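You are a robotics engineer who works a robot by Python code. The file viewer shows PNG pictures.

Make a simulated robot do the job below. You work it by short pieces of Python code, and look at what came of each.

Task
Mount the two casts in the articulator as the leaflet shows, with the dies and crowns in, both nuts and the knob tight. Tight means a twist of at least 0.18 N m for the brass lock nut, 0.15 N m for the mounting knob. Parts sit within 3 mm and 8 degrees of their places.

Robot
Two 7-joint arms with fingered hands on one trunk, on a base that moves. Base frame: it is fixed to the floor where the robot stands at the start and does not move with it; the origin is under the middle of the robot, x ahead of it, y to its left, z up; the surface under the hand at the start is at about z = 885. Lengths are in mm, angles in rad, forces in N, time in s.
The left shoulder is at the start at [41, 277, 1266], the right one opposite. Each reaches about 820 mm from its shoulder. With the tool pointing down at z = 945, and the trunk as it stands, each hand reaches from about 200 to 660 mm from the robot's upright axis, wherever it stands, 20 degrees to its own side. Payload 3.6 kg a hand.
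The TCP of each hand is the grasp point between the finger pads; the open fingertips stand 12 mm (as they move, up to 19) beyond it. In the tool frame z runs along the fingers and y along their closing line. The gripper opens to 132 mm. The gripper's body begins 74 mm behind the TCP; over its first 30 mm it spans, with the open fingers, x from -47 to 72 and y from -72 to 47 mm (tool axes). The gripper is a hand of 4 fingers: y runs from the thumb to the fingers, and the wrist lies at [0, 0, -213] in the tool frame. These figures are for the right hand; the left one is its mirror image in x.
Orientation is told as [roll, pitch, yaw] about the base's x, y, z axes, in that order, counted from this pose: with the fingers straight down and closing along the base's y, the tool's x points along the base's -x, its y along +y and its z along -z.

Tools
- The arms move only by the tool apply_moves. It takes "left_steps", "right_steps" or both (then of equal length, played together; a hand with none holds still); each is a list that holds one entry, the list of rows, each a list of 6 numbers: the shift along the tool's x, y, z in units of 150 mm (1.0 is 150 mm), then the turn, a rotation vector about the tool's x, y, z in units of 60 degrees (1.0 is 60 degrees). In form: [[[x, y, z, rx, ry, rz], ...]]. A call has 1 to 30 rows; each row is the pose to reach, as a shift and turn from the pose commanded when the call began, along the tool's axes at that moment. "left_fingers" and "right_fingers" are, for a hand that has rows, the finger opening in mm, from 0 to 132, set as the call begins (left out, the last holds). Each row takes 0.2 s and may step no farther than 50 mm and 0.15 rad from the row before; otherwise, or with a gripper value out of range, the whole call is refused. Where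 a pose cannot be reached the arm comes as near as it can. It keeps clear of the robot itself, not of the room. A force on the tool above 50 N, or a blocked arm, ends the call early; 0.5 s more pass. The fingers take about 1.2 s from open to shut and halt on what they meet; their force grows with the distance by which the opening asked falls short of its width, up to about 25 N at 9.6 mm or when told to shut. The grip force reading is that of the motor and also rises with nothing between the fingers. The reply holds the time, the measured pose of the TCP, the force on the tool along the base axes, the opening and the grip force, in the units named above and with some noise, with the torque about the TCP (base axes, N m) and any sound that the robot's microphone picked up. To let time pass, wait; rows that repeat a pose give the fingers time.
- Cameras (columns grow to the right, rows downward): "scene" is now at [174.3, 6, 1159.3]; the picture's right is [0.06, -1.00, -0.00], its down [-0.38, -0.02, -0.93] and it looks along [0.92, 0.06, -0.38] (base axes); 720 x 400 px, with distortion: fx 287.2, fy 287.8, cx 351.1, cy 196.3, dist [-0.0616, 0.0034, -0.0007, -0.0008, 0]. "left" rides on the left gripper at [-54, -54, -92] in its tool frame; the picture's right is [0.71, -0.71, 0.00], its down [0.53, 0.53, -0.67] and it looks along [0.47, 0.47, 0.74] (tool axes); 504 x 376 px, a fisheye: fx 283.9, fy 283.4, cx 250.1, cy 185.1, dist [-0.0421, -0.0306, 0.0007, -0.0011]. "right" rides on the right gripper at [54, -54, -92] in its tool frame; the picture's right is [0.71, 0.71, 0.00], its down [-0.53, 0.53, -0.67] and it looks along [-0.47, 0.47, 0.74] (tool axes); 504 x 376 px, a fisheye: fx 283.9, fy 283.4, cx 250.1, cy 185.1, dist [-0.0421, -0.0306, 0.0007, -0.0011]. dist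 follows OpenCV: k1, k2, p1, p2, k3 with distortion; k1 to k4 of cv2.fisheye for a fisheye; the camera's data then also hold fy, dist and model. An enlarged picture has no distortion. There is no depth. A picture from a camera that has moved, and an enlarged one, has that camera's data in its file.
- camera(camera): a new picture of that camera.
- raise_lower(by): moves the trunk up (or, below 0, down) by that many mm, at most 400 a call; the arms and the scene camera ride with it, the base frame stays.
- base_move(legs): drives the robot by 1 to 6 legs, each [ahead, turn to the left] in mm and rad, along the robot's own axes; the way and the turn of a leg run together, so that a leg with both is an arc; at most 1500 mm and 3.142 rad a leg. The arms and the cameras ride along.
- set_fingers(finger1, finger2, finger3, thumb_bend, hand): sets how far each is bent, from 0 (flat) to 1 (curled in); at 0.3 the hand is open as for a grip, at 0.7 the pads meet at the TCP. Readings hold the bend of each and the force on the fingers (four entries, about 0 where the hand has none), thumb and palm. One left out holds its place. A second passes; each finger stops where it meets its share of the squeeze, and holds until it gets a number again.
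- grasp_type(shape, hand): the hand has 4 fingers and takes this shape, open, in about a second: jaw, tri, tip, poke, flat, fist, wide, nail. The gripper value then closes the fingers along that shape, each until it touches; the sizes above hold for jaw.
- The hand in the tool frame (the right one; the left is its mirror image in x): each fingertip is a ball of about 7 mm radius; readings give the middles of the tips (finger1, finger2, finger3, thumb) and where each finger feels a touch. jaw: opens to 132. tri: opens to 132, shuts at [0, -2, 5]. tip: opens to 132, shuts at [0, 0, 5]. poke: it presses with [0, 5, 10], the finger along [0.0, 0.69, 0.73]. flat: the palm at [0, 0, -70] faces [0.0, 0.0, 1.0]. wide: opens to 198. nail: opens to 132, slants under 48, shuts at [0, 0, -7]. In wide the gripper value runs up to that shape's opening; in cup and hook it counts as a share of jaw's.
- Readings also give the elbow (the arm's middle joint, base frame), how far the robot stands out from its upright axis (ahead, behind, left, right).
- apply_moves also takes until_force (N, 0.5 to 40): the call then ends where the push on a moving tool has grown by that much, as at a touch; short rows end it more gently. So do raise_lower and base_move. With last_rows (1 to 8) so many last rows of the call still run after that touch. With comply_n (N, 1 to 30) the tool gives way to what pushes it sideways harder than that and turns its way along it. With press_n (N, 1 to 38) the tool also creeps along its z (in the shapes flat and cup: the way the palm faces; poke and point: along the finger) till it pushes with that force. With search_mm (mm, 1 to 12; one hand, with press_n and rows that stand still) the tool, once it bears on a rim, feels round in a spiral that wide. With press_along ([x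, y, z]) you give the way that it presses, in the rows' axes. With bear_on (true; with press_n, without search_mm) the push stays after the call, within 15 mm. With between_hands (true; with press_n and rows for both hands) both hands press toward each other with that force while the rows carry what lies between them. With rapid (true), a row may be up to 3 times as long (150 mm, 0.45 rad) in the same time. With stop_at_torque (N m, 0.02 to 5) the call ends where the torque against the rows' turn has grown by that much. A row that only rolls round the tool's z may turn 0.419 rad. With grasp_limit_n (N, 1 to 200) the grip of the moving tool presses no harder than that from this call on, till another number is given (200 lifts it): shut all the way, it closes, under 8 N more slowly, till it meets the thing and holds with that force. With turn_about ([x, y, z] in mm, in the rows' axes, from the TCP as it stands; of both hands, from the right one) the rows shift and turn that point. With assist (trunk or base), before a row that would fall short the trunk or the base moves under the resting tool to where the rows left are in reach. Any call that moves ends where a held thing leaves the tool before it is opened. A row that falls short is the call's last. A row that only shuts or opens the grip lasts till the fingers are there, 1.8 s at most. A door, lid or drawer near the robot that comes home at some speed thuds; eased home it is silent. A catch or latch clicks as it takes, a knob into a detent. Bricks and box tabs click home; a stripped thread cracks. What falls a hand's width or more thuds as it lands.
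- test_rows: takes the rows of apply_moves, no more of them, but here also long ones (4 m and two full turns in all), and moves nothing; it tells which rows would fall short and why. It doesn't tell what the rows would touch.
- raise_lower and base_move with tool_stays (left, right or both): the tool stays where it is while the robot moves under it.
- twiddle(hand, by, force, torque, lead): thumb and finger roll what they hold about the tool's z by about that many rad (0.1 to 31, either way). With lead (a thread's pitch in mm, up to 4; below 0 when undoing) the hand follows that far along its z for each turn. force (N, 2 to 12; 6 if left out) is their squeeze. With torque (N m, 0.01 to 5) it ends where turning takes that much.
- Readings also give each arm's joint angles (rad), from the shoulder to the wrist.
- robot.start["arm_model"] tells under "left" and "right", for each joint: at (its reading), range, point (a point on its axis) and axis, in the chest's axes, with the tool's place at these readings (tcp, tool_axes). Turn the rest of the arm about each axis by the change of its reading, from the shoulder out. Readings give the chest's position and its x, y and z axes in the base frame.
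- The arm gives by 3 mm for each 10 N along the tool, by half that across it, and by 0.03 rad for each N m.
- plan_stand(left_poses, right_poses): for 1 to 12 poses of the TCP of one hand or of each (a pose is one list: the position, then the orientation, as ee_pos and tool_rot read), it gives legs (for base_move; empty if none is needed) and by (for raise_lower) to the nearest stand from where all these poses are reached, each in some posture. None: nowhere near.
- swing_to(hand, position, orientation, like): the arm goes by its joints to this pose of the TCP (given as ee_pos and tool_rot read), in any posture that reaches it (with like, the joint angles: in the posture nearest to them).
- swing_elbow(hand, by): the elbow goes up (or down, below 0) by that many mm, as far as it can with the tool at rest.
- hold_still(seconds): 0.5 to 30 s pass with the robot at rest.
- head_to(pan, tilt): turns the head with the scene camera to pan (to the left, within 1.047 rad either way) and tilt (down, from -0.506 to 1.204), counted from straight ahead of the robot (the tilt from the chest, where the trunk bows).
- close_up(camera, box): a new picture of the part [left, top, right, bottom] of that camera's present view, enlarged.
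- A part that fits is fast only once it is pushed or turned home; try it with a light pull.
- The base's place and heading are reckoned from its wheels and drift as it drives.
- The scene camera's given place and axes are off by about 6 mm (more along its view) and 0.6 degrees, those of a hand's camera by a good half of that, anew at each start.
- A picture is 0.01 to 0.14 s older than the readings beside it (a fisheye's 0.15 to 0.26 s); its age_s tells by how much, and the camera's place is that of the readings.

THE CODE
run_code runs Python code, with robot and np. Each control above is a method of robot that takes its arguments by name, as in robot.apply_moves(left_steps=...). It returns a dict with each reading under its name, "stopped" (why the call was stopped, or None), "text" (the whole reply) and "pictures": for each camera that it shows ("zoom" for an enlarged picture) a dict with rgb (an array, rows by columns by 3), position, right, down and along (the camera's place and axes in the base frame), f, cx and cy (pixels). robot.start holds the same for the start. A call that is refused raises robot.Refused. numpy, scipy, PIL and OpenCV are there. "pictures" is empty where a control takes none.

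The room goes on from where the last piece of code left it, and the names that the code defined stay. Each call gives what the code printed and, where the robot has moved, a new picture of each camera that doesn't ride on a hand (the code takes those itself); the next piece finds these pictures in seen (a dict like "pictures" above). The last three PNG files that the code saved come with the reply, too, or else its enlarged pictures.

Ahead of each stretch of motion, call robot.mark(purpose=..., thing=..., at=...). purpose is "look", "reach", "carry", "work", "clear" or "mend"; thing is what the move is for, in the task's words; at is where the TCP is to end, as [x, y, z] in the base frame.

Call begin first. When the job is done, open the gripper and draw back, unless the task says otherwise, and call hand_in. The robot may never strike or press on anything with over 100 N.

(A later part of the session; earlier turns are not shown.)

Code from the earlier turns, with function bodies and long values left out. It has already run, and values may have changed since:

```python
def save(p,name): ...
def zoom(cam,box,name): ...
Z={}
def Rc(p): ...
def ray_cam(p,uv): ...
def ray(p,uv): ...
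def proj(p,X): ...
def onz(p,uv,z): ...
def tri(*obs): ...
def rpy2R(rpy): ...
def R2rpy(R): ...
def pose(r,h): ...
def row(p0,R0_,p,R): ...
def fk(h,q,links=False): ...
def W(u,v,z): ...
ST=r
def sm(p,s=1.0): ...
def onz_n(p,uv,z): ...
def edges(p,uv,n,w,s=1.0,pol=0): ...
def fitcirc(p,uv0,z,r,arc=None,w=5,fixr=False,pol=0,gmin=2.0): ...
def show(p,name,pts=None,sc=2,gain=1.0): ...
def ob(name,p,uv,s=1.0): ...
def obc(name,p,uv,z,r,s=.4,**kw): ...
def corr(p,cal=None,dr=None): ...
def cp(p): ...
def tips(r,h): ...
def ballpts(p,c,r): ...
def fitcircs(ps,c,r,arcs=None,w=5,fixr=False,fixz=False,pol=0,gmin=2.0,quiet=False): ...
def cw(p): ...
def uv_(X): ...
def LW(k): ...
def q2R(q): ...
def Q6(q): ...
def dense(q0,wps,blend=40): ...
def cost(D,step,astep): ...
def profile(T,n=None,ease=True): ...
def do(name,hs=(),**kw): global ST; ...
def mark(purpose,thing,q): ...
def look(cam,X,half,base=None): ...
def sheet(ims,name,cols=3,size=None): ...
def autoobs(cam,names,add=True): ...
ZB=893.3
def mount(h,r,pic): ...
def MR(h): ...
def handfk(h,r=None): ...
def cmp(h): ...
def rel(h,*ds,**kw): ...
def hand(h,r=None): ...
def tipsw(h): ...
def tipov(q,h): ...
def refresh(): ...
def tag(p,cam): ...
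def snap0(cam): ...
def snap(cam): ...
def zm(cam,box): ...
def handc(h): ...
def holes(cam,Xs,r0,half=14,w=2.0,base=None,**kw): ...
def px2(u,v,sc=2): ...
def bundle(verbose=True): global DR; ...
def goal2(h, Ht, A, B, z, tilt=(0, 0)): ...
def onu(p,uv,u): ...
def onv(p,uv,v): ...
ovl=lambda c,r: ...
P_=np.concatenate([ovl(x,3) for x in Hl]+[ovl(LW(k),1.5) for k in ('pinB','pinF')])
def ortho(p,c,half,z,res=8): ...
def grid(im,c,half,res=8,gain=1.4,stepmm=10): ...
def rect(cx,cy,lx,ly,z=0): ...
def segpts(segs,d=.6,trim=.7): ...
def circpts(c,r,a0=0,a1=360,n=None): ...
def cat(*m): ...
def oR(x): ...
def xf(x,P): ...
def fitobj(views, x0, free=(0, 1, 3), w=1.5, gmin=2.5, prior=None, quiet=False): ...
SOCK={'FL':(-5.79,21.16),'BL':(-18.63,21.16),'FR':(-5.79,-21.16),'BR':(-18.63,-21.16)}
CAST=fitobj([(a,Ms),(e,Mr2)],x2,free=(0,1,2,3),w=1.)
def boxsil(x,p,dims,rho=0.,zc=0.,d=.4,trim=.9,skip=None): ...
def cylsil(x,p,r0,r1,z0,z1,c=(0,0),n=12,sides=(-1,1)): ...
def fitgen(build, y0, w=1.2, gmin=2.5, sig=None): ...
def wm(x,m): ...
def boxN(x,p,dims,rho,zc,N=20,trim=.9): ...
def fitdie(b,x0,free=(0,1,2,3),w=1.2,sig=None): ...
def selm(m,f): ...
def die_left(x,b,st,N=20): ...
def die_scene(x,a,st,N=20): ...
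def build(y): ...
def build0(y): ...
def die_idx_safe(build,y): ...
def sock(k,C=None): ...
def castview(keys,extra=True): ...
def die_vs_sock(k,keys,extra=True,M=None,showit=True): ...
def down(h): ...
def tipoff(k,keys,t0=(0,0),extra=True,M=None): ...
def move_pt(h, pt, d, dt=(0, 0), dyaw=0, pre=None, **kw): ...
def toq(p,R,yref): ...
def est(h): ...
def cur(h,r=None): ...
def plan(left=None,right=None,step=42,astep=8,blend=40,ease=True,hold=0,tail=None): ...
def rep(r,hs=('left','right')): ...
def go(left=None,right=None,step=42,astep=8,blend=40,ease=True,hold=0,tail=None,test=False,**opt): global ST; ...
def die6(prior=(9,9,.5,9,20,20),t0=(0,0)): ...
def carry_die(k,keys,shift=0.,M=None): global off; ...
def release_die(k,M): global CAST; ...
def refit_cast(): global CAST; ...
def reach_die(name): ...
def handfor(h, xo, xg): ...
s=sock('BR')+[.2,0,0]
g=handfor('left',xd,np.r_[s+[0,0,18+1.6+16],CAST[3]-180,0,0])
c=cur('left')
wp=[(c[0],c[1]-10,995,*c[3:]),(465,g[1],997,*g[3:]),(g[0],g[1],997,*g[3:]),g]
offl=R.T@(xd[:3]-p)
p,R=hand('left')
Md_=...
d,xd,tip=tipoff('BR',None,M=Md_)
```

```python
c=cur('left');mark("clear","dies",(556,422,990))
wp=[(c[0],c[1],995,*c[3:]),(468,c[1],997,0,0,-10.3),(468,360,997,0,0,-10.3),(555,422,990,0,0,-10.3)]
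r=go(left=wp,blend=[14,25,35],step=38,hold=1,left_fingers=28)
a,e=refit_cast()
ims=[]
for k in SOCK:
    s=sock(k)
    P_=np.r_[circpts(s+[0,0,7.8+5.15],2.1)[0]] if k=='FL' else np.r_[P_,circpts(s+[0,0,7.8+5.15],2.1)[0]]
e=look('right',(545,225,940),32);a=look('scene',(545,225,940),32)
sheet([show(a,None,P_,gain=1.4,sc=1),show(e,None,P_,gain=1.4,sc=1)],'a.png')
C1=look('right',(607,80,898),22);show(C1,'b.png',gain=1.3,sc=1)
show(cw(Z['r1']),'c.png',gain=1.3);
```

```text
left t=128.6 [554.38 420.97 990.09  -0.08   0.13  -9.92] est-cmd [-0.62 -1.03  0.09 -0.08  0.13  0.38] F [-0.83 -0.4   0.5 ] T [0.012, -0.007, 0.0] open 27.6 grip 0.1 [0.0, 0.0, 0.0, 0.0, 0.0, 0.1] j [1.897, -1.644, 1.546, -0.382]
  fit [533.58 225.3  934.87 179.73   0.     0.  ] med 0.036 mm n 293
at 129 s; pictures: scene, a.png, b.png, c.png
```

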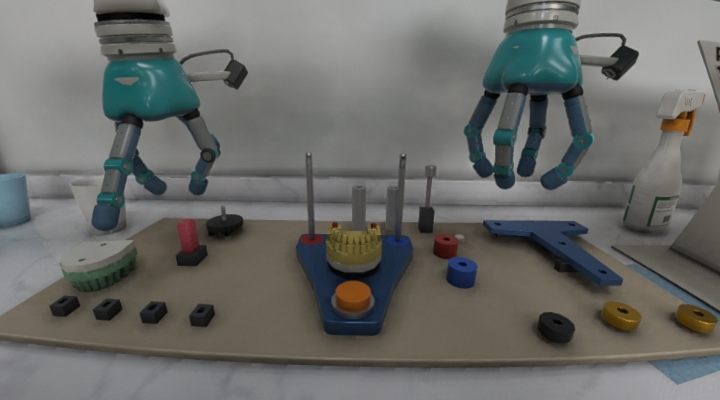

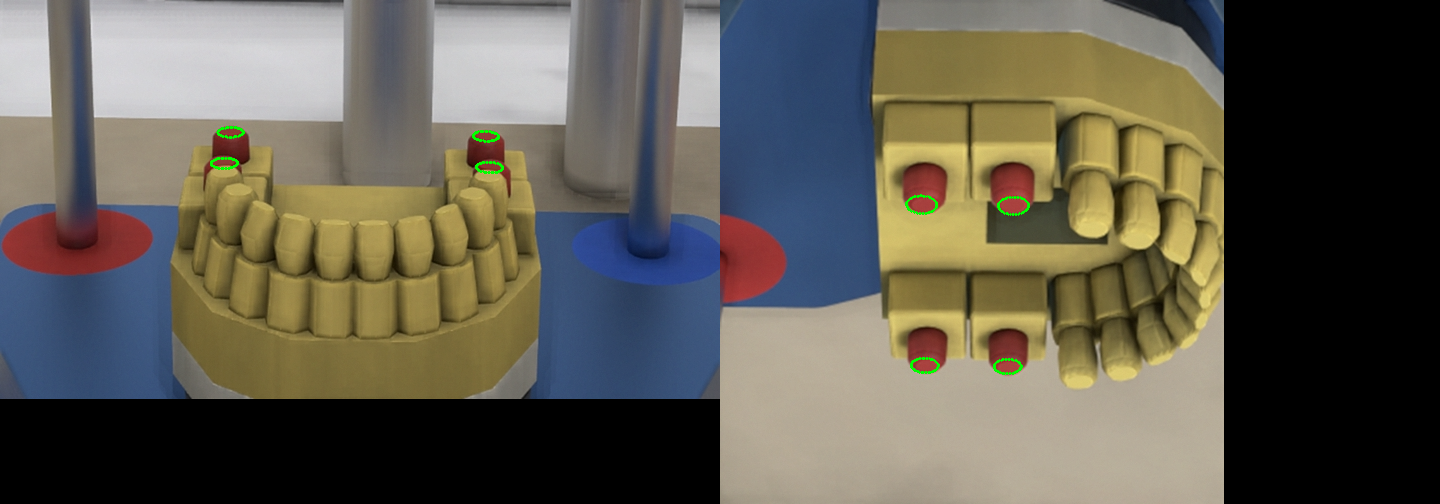

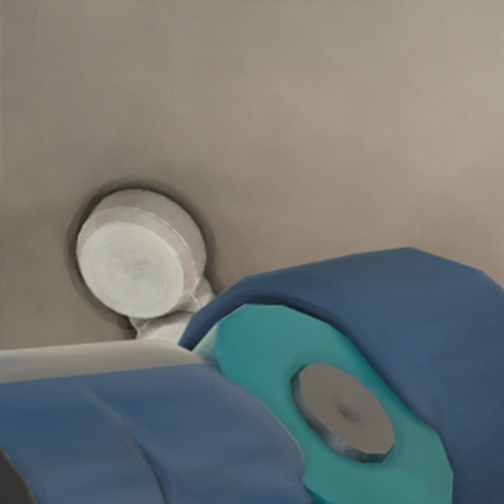

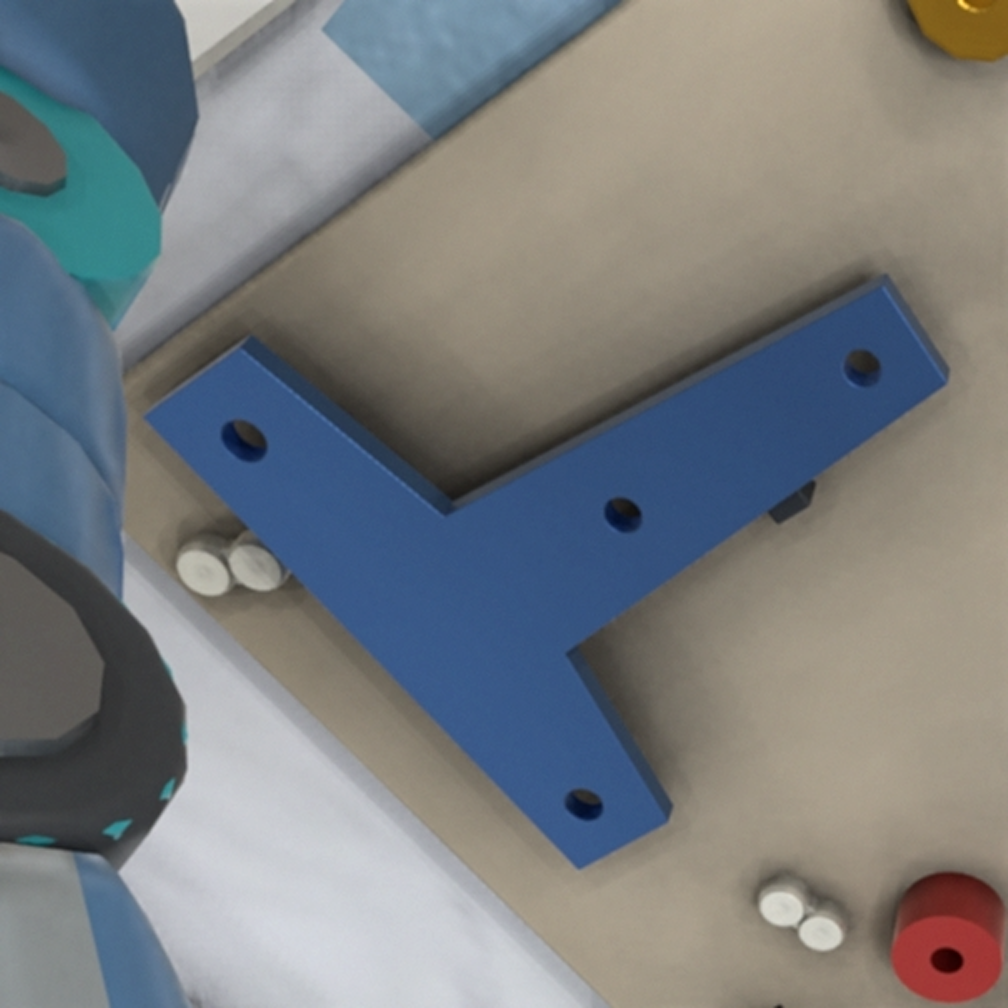

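```python
q1=cw(Z['r1']);q2=cw(Z['R1b']);q3=cw(Z['e'])
print('crown1',tri((q1,px2(781,902)),(q2,(106,404)),(q3,(505,326))),tri((q1,px2(819,932)),(q2,(131,414)),(q3,(472,325))))
for uv in [(202,570),(256,567)]: print('crown2',onz(q1,px2(*uv),901.5))
Tpts=[onz(q1,px2(*uv),913.9) for uv in [(146,414),(247,345),(450,516),(885,283),(945,384),(568,654),(668,820),(580,868)]];print(np.array(Tpts))
for k in ('Tl','Tr','Tm','Tf','redsp','bluesp','sl1','sl2','knob','nut1','nut2'): print(k,LW(k))
print('pin',tri((cw(Z['R1c']),(65,215)),(cw(Z['s5']),(599,97))))
for uv in [(558,363),(607,364)]: print(onz(cw(Z['s5']),uv,ZB))
sheet([grid(ortho(q1,(650,-60),60,901.5,6),0,60,6),grid(ortho(q2,(610,90),60,901.5,6),0,60,6)],'a.png')
a=look('scene',(612,80,898),16);show(a,'b.png',gain=1.3,sc=1);
```

```text
crown1 (array([620.27,  79.25, 900.39]), array([0.53, 0.44, 0.84])) (array([616.58,  91.93, 900.61]), array([0.52, 0.86, 0.54]))
crown2 [675.29 -69.44 901.5 ]
crown2 [663.76 -63.42 901.5 ]
[[ 647.31 -102.85  913.9 ]
 [ 616.89 -101.98  913.9 ]
 [ 608.05  -51.88  913.9 ]
 [ 494.11  -43.16  913.9 ]
 [ 495.67  -19.43  913.9 ]
 [ 609.34  -12.08  913.9 ]
 [ 620.18   36.49  913.9 ]
 [ 649.49   36.29  913.9 ]]
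Tl [636.1   21.43 913.78]
Tr [634.65 -88.52 913.83]
Tm [575.35 -32.71 913.77]
Tf [509.29 -31.82 913.73]
redsp [586.76 109.94 913.25]
bluesp [526.74 110.15 913.19]
sl1 [657.32 219.68 959.66]
sl2 [656.93 169.78 959.59]
knob [444.76  59.19 907.68]
nut1 [456.18  -9.48 907.66]
nut2 [448.35 -78.71 907.02]
pin (array([655.02, 119.8 , 991.58]), array([0.67, 0.67]))
[648.92 128.23 893.3 ]
[648.62 110.21 893.3 ]
at 129 s; pictures: a.png, b.png
```

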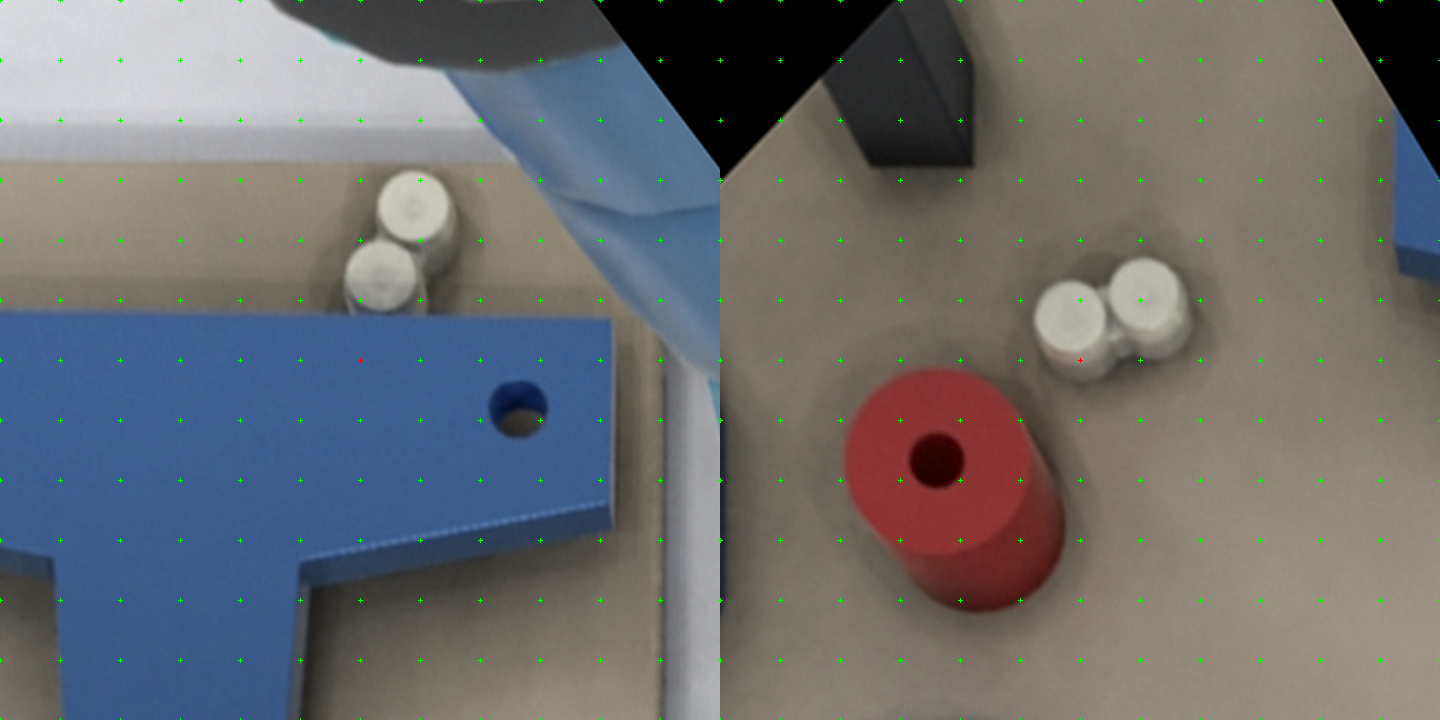

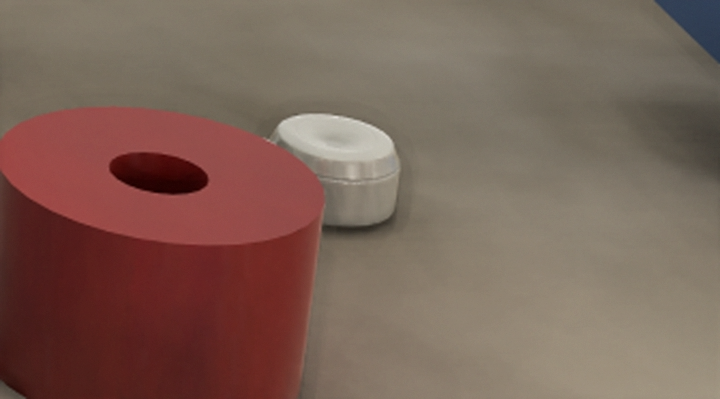

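```python
mark("reach","crowns",(618,86,906))
r=do('set_fingers',('right',),finger1=1.0,finger3=1.0,finger2=0.61,thumb_bend=0.61,hand='right')
print(r['right_fingertips'],r['right_bend'])
p,R=hand('right')
a=look('scene',p+[0,0,25],60);show(a,'a.png',tipov(a,'right'),gain=1.4)
b=look('right',p,55);show(b,'b.png',tipov(b,'right'),gain=1.4);
print('bottle',onz(cw(snap('scene')),(648,232),885))
```

```text
> right_mean force: [0.0, 0.1, 0.09]
right t=129.8 [ 544.56   59.97 1010.67   45.12    0.14   -0.09] est-cmd [-0.26 -0.38  0.13  0.03 -0.02 -0.  ] F [-0.83 -0.4   0.8 ] T [0.0, 0.0, -0.02] open 10.0 grip 0.1 [0.0, 0.0, 0.1, 0.0, 0.1, 0.0] j [1.765, 1.613, -1.752, -1.134]
[[8.3, 0.1, -1.8], [0.3, 21.5, 4.7], [-9.9, 0.2, -2.0], [-0.5, -22.5, 5.6]] [0.72, 0.61, 0.72, 0.61]
bottle [ 672.4  -261.09  885.  ]
at 130 s; pictures: scene, a.png, b.png
```

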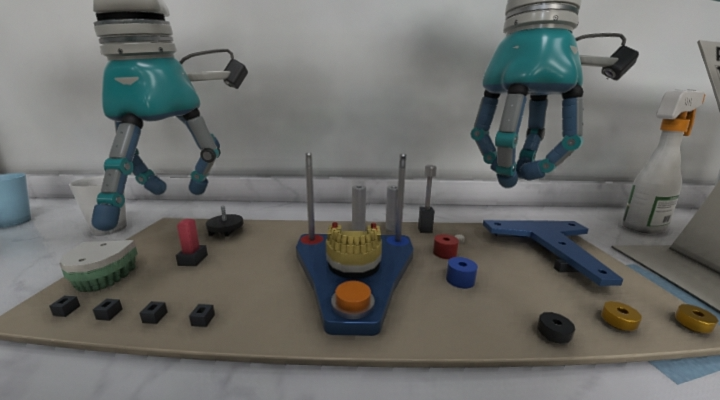

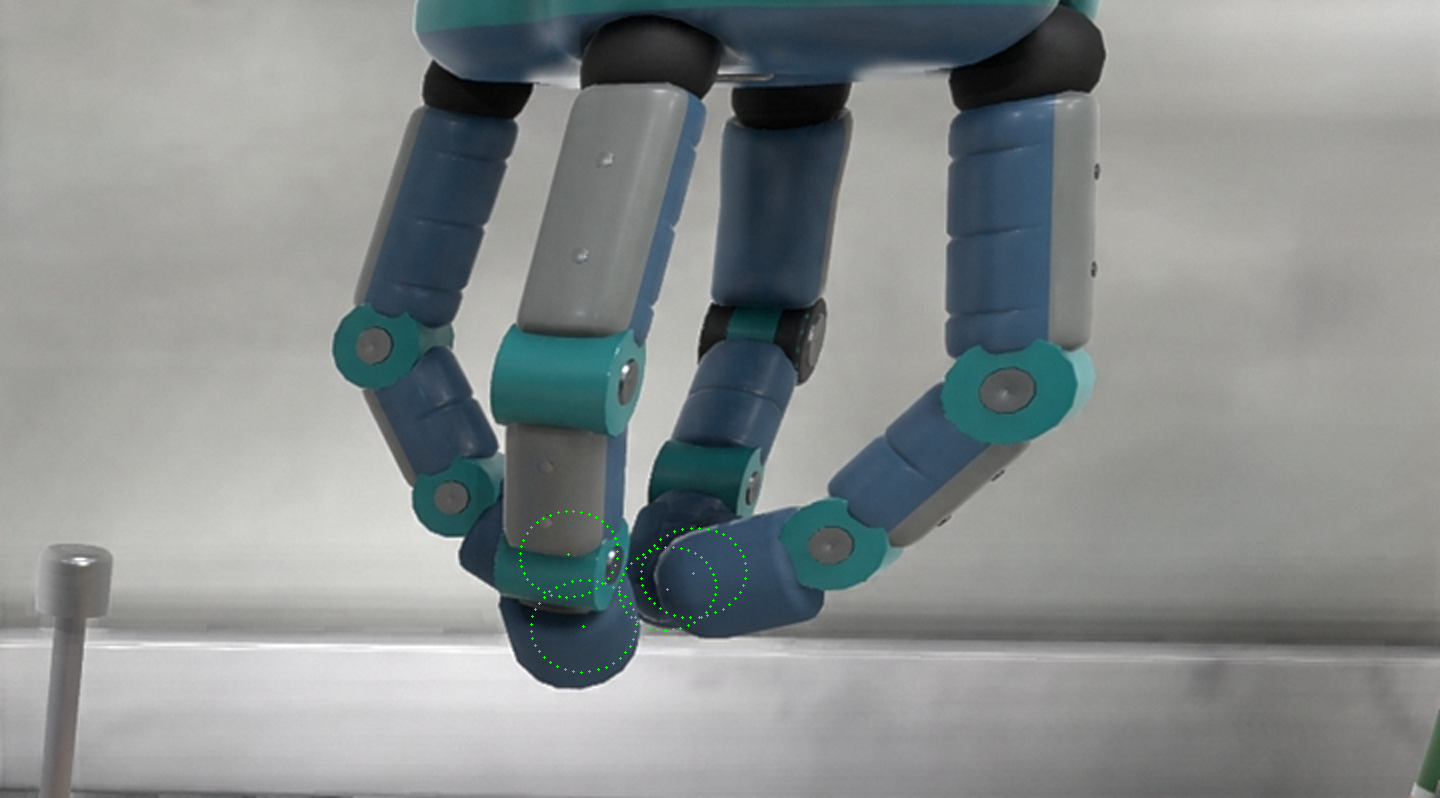

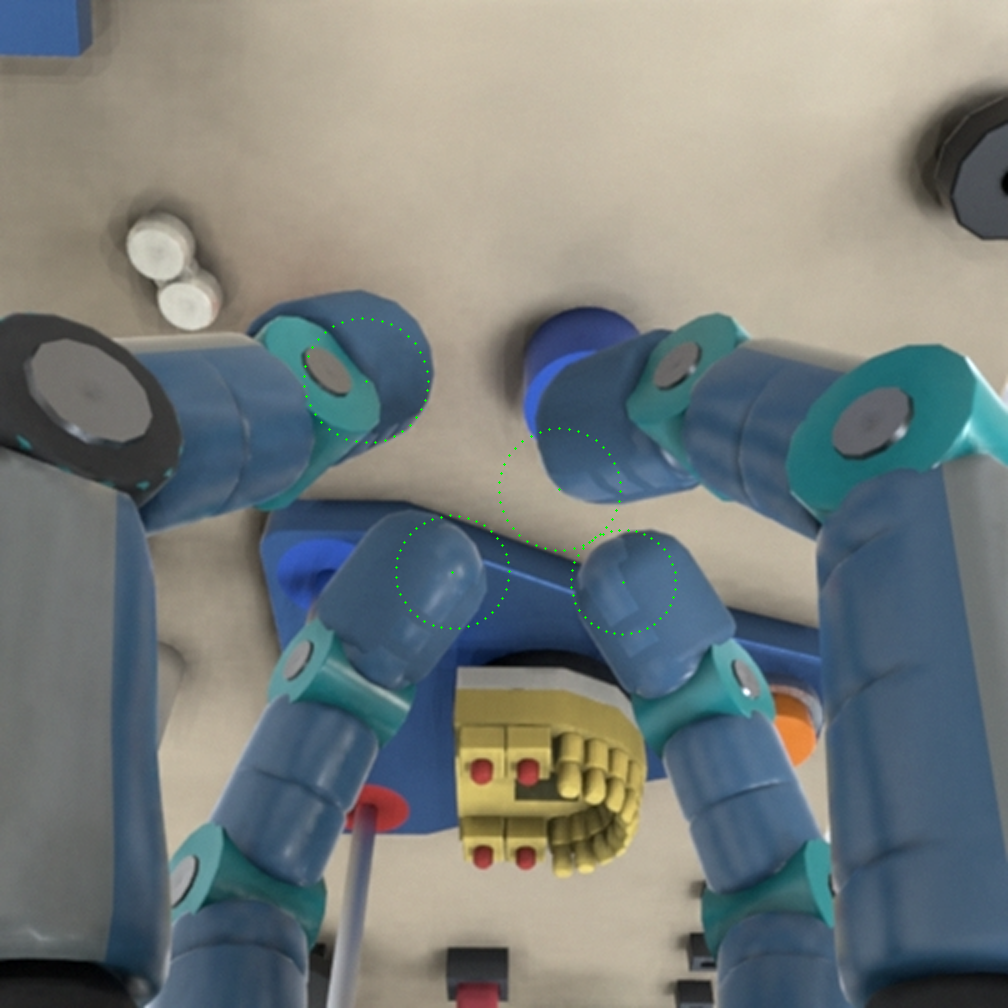

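```python
b=look('right',(618.4,85.6,899),17);a=look('scene',(618,82,898),14)
def cr_model(y,cam,x):
    # y: top radius, body radius, body height, total height
    return None
fa=fitcircs([b,a],(620.3,79.3,900.8),5.2,arcs=[[(90,270)],[(110,250)]],w=8)
fb=fitcircs([b],(616.6,91.9,fa[2]),fa[3],arcs=[[(90,270)]],w=8,fixz=True,fixr=True)
fc=fitcircs([a],(fa[0],fa[1],893.3),6.2,arcs=[[(-10,70)]],w=8,fixz=True)
show(b,'a.png',gain=1.3);show(a,'b.png',gain=1.3)
e=look('right',(545,225,945),30);STU={}
for k in SOCK:
    s=sock(k);f=fitcirc(e,s+[0,0,12.95],s[2]+12.95,2.1,w=5,gmin=1.);STU[k]=f['c'];print(k,f['c'],f['r'],f['c']-s)
```

```text
circle [621.7   79.34 901.  ] r 5.48 med 0.29 n 95
  circle [618.02  91.44 901.  ] r 5.48 med 0.40 n 58
  circle [622.55  78.97 893.3 ] r 6.36 med 0.07 n 25
FL [539.32 203.51 947.82] 1.91501750165551 [ 0.05 -0.61 12.95]
BL [551.9  203.3  947.82] 2.2738955381227224 [-0.21 -0.76 12.95]
FR [539.26 246.22 947.82] 1.9160823776934401 [-0.21 -0.22 12.95]
BR [551.86 245.97 947.82] 1.886419357742507 [-0.45 -0.41 12.95]
at 130 s; pictures: a.png, b.png
```

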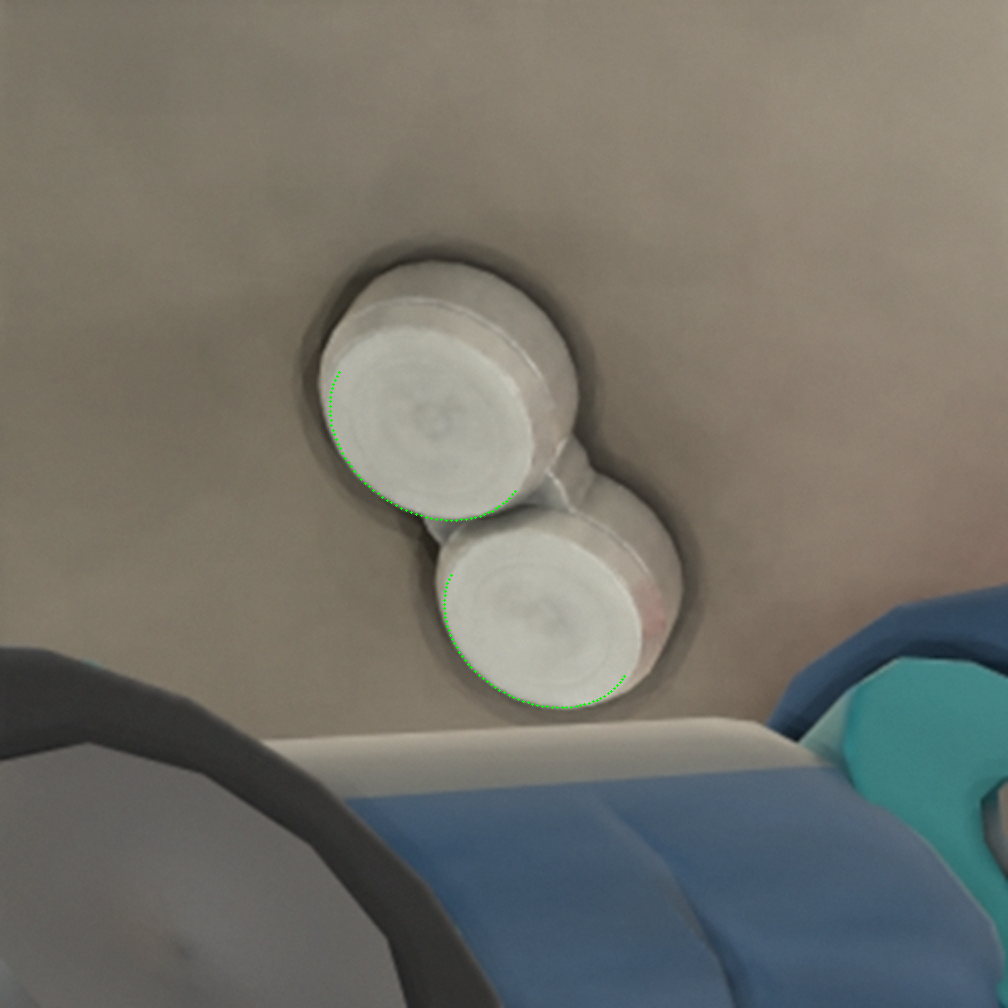

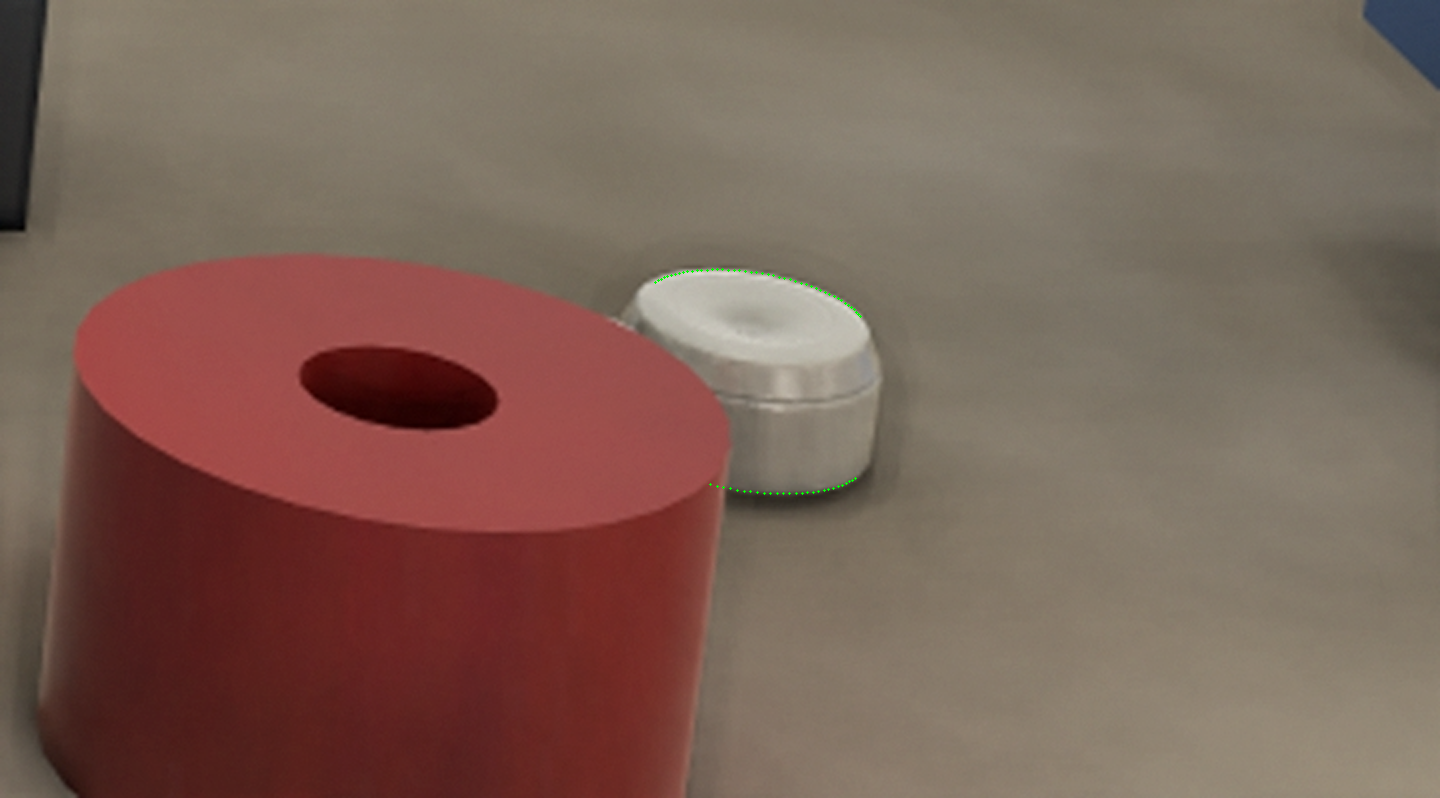

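```python
CR1=np.array([619.9,85.4]);
mark("reach","crowns",(619.9,85.4,1000))
r=go(right=[(580,70,1035,-10),(619.9,85.4,1035,-73)],astep=8.4,hold=1)
print(r['right_fingertips'],r['right_bend'])
p,R=hand('right')
a=look('scene',p+[0,0,25],60);show(a,'a.png',tipov(a,'right'),gain=1.4)
b=look('right',p,55);show(b,'b.png',tipov(b,'right'),gain=1.4);
```

```text
right t=133.5 [ 619.76   85.14 1035.56  -73.39    0.14    0.22] est-cmd [-0.14 -0.26  0.56 -0.39  0.14  0.22] F [ 0.7   0.06 -0.6 ] T [-0.002, 0.01, 0.03] open 10.3 grip 0.0 [0.0, 0.1, 0.1, 0.1, 0.0, 0.1] j [1.326, 1.581, -1.78, 0.702]
[[3.8, -0.4, -7.1], [0.3, 21.5, 4.7], [-4.8, 0.2, -6.6], [-0.5, -22.5, 5.6]] [0.76, 0.61, 0.76, 0.61]
at 134 s; pictures: scene, a.png, b.png
```

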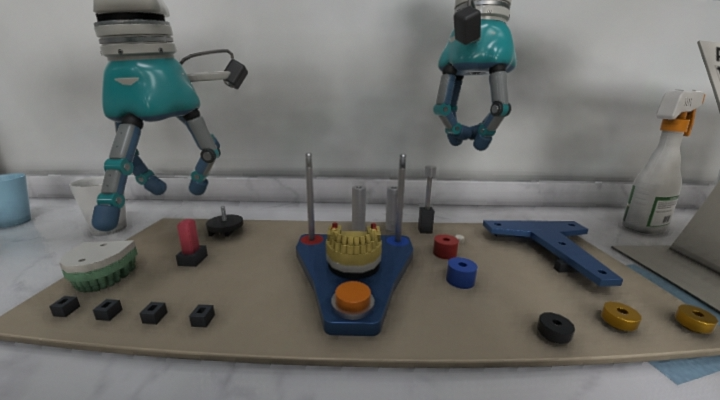

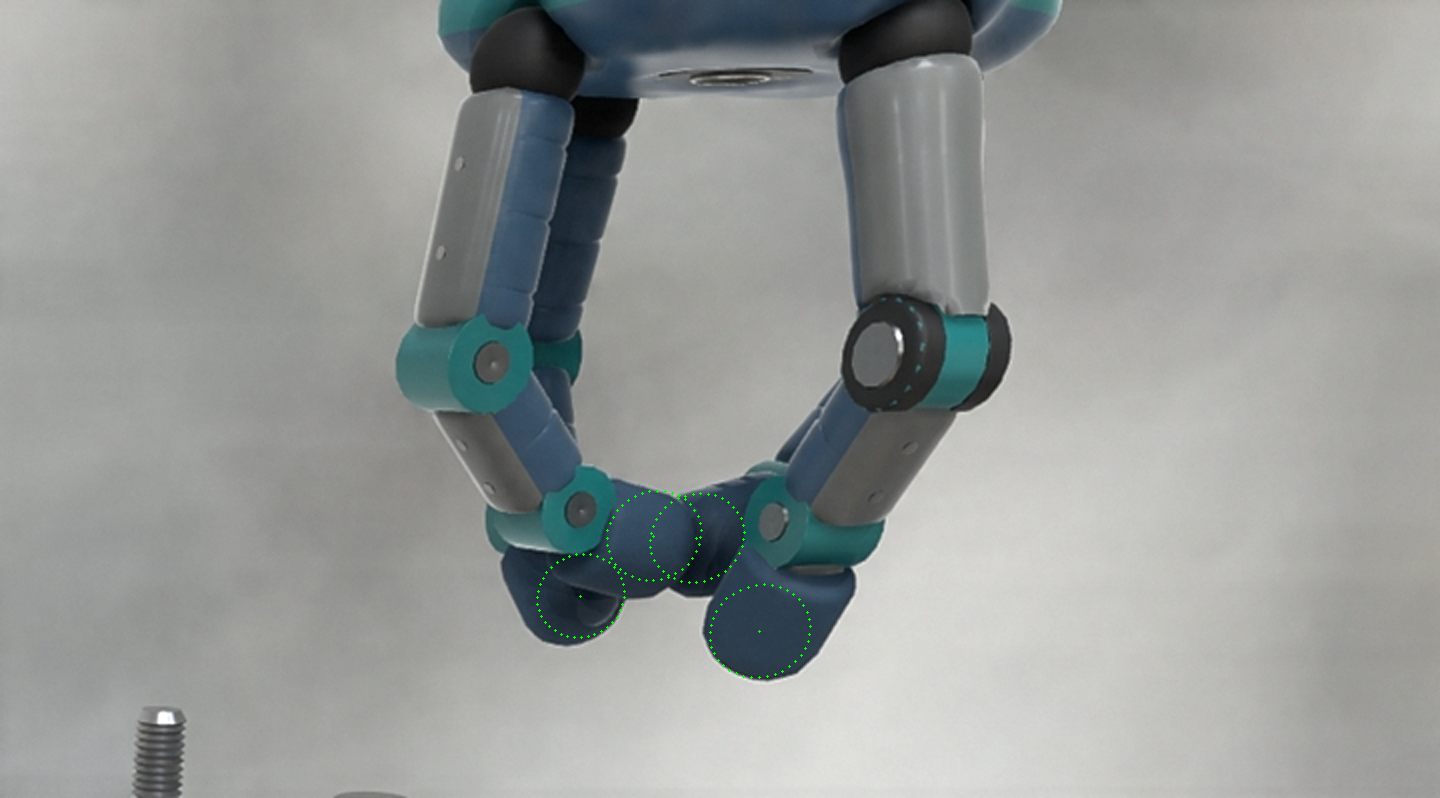

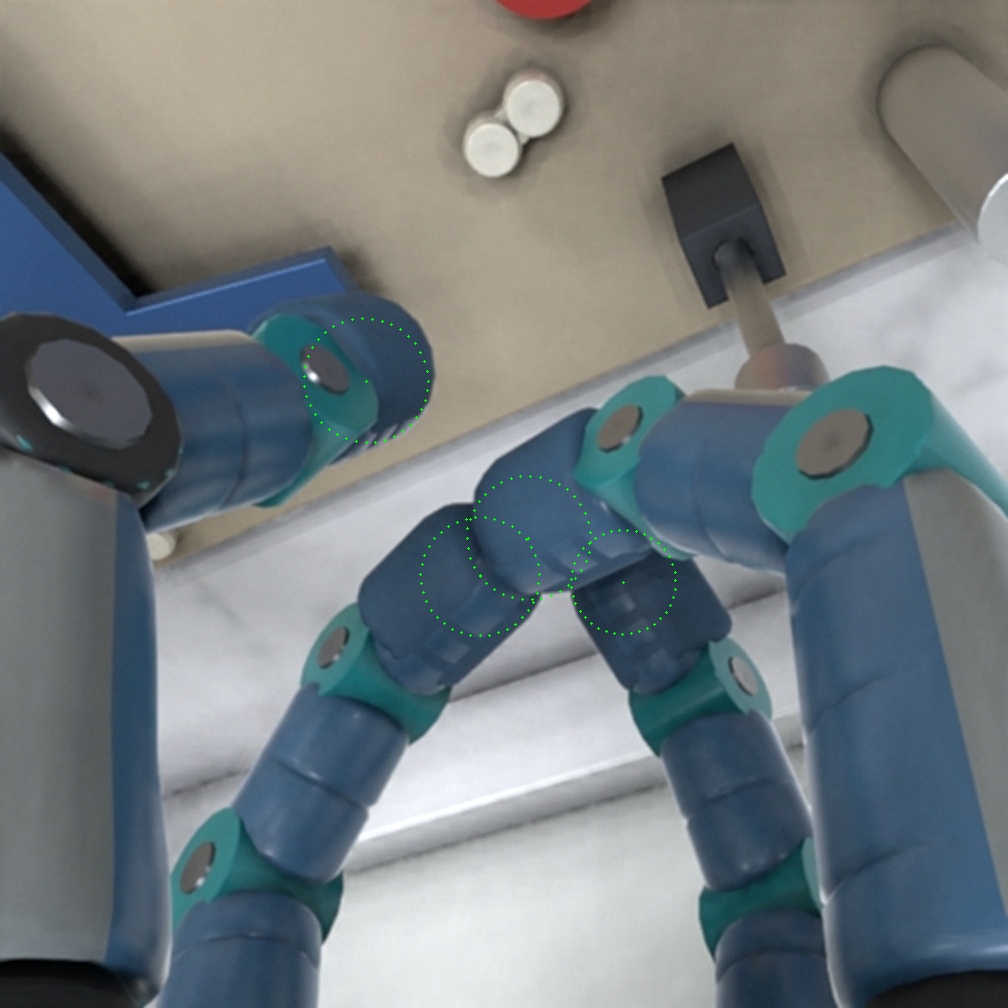

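```python
a=look('scene',(656,120,950),55);show(a,'a.png',gain=1.4)
b=look('right',(656,120,940),45);show(b,'b.png',gain=1.4,sc=1)
b1=look('right',(619.9,85.4,899),17)
CRM=cat(circpts((6.35,0,0),5.25,0,354),circpts((-6.35,0,0),5.25,0,354))
x=fitobj([(b1,CRM)],(619.9,85.4,901.2,107),w=1.5);show(b1,'c.png',gain=1.2,sc=2);
```

```text
fit [620.    85.6  901.2  106.71   0.     0.  ] med 0.086 mm n 56
at 134 s; pictures: a.png, b.png, c.png
```

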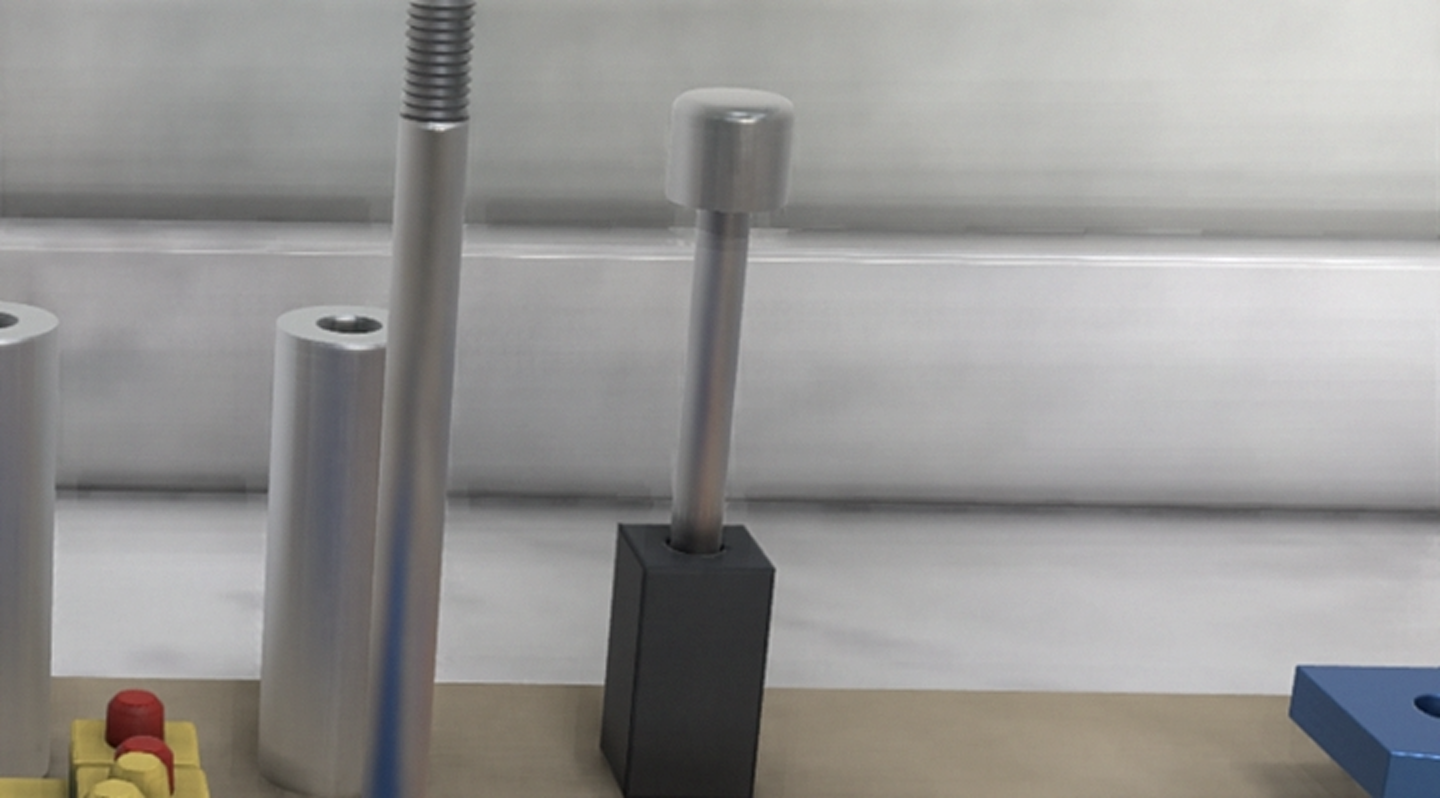

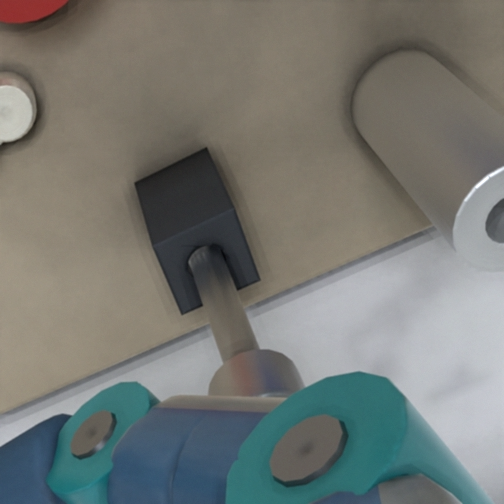

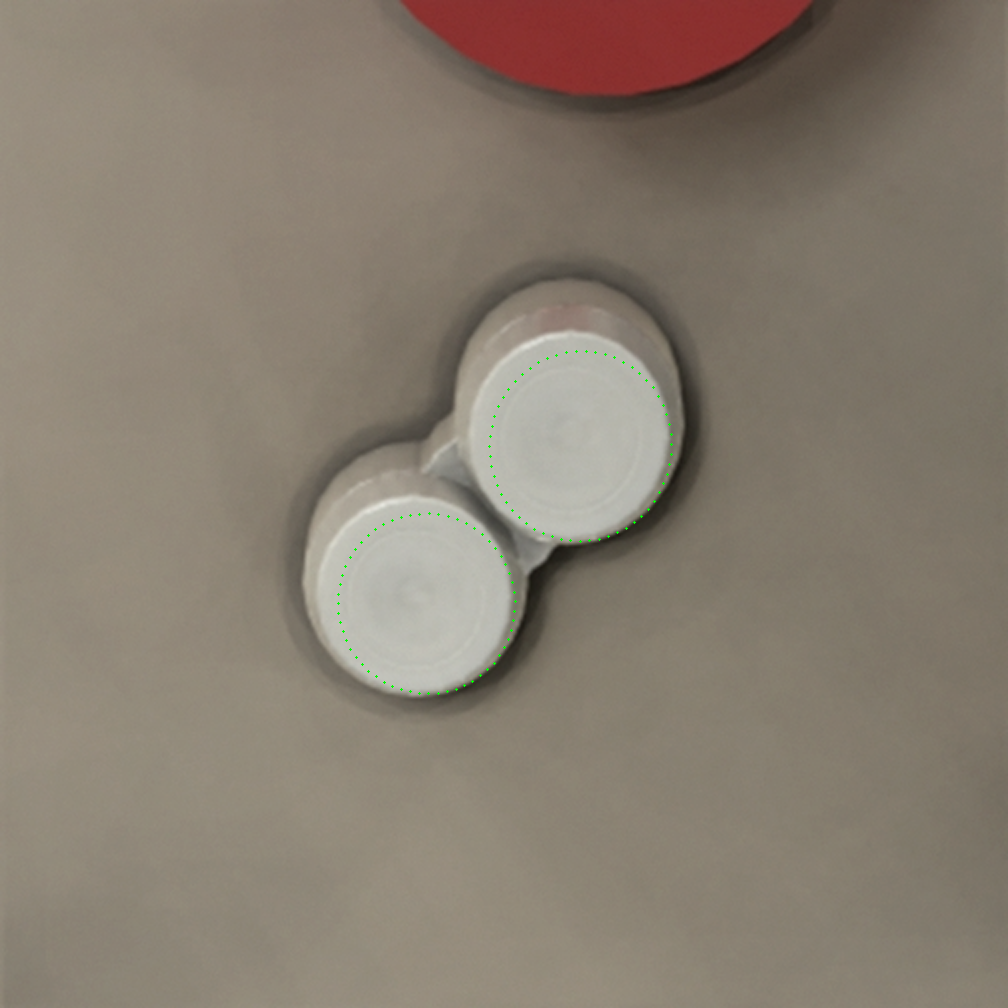

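```python
r=do('set_fingers',('right',),finger1=0.0,finger3=1.0,finger2=0.62,thumb_bend=0.62,hand='right')
print(r['right_fingertips'],r['right_bend'])
c=cur('right')
r=go(right=[(*c[:3],106,0,0)],astep=22,hold=1)
print(r['right_fingertips'],r['right_bend'])
p,R=hand('right')
a=look('scene',p+[0,0,25],60);show(a,'a.png',tipov(a,'right'),gain=1.4)
b=look('right',p,55);show(b,'b.png',tipov(b,'right'),gain=1.4);
```

```text
> right_mean force: [0.1, 0.03, -0.1]
right t=134.8 [ 619.79   85.81 1035.07  -73.2     0.24    0.23] est-cmd [-0.11  0.41  0.07 -0.2   0.24  0.23] F [-0.35 -0.7   0.3 ] T [-0.013, -0.034, -0.01] open 17.8 grip 0.1 [0.1, 0.0, 0.1, 0.0, 0.0, 0.0] j [1.325, 1.581, -1.778, 0.7]
[[26.2, 0.1, 4.3], [0.2, 21.0, 5.0], [9.9, 0.5, -21.9], [-0.6, -20.6, 4.9]] [0.59, 0.62, 0.88, 0.62]
right t=137.4 [ 619.73   85.53 1035.91  105.91   -0.02    0.08] est-cmd [-0.17  0.13  0.91 -0.09 -0.02  0.08] F [-0.05 -0.22  0.4 ] T [-0.024, 0.015, -0.06] open 71.5 grip 0.1 [0.0, 0.0, 0.0, 0.1, 0.1, 0.0] j [1.33, 1.559, -1.791, -2.424]
[[83.6, 0.8, -4.2], [0.2, 21.0, 5.0], [16.8, -0.4, -39.2], [-0.6, -20.6, 4.9]] [0.2, 0.62, 1.0, 0.62]
at 137 s; pictures: scene, a.png, b.png
```

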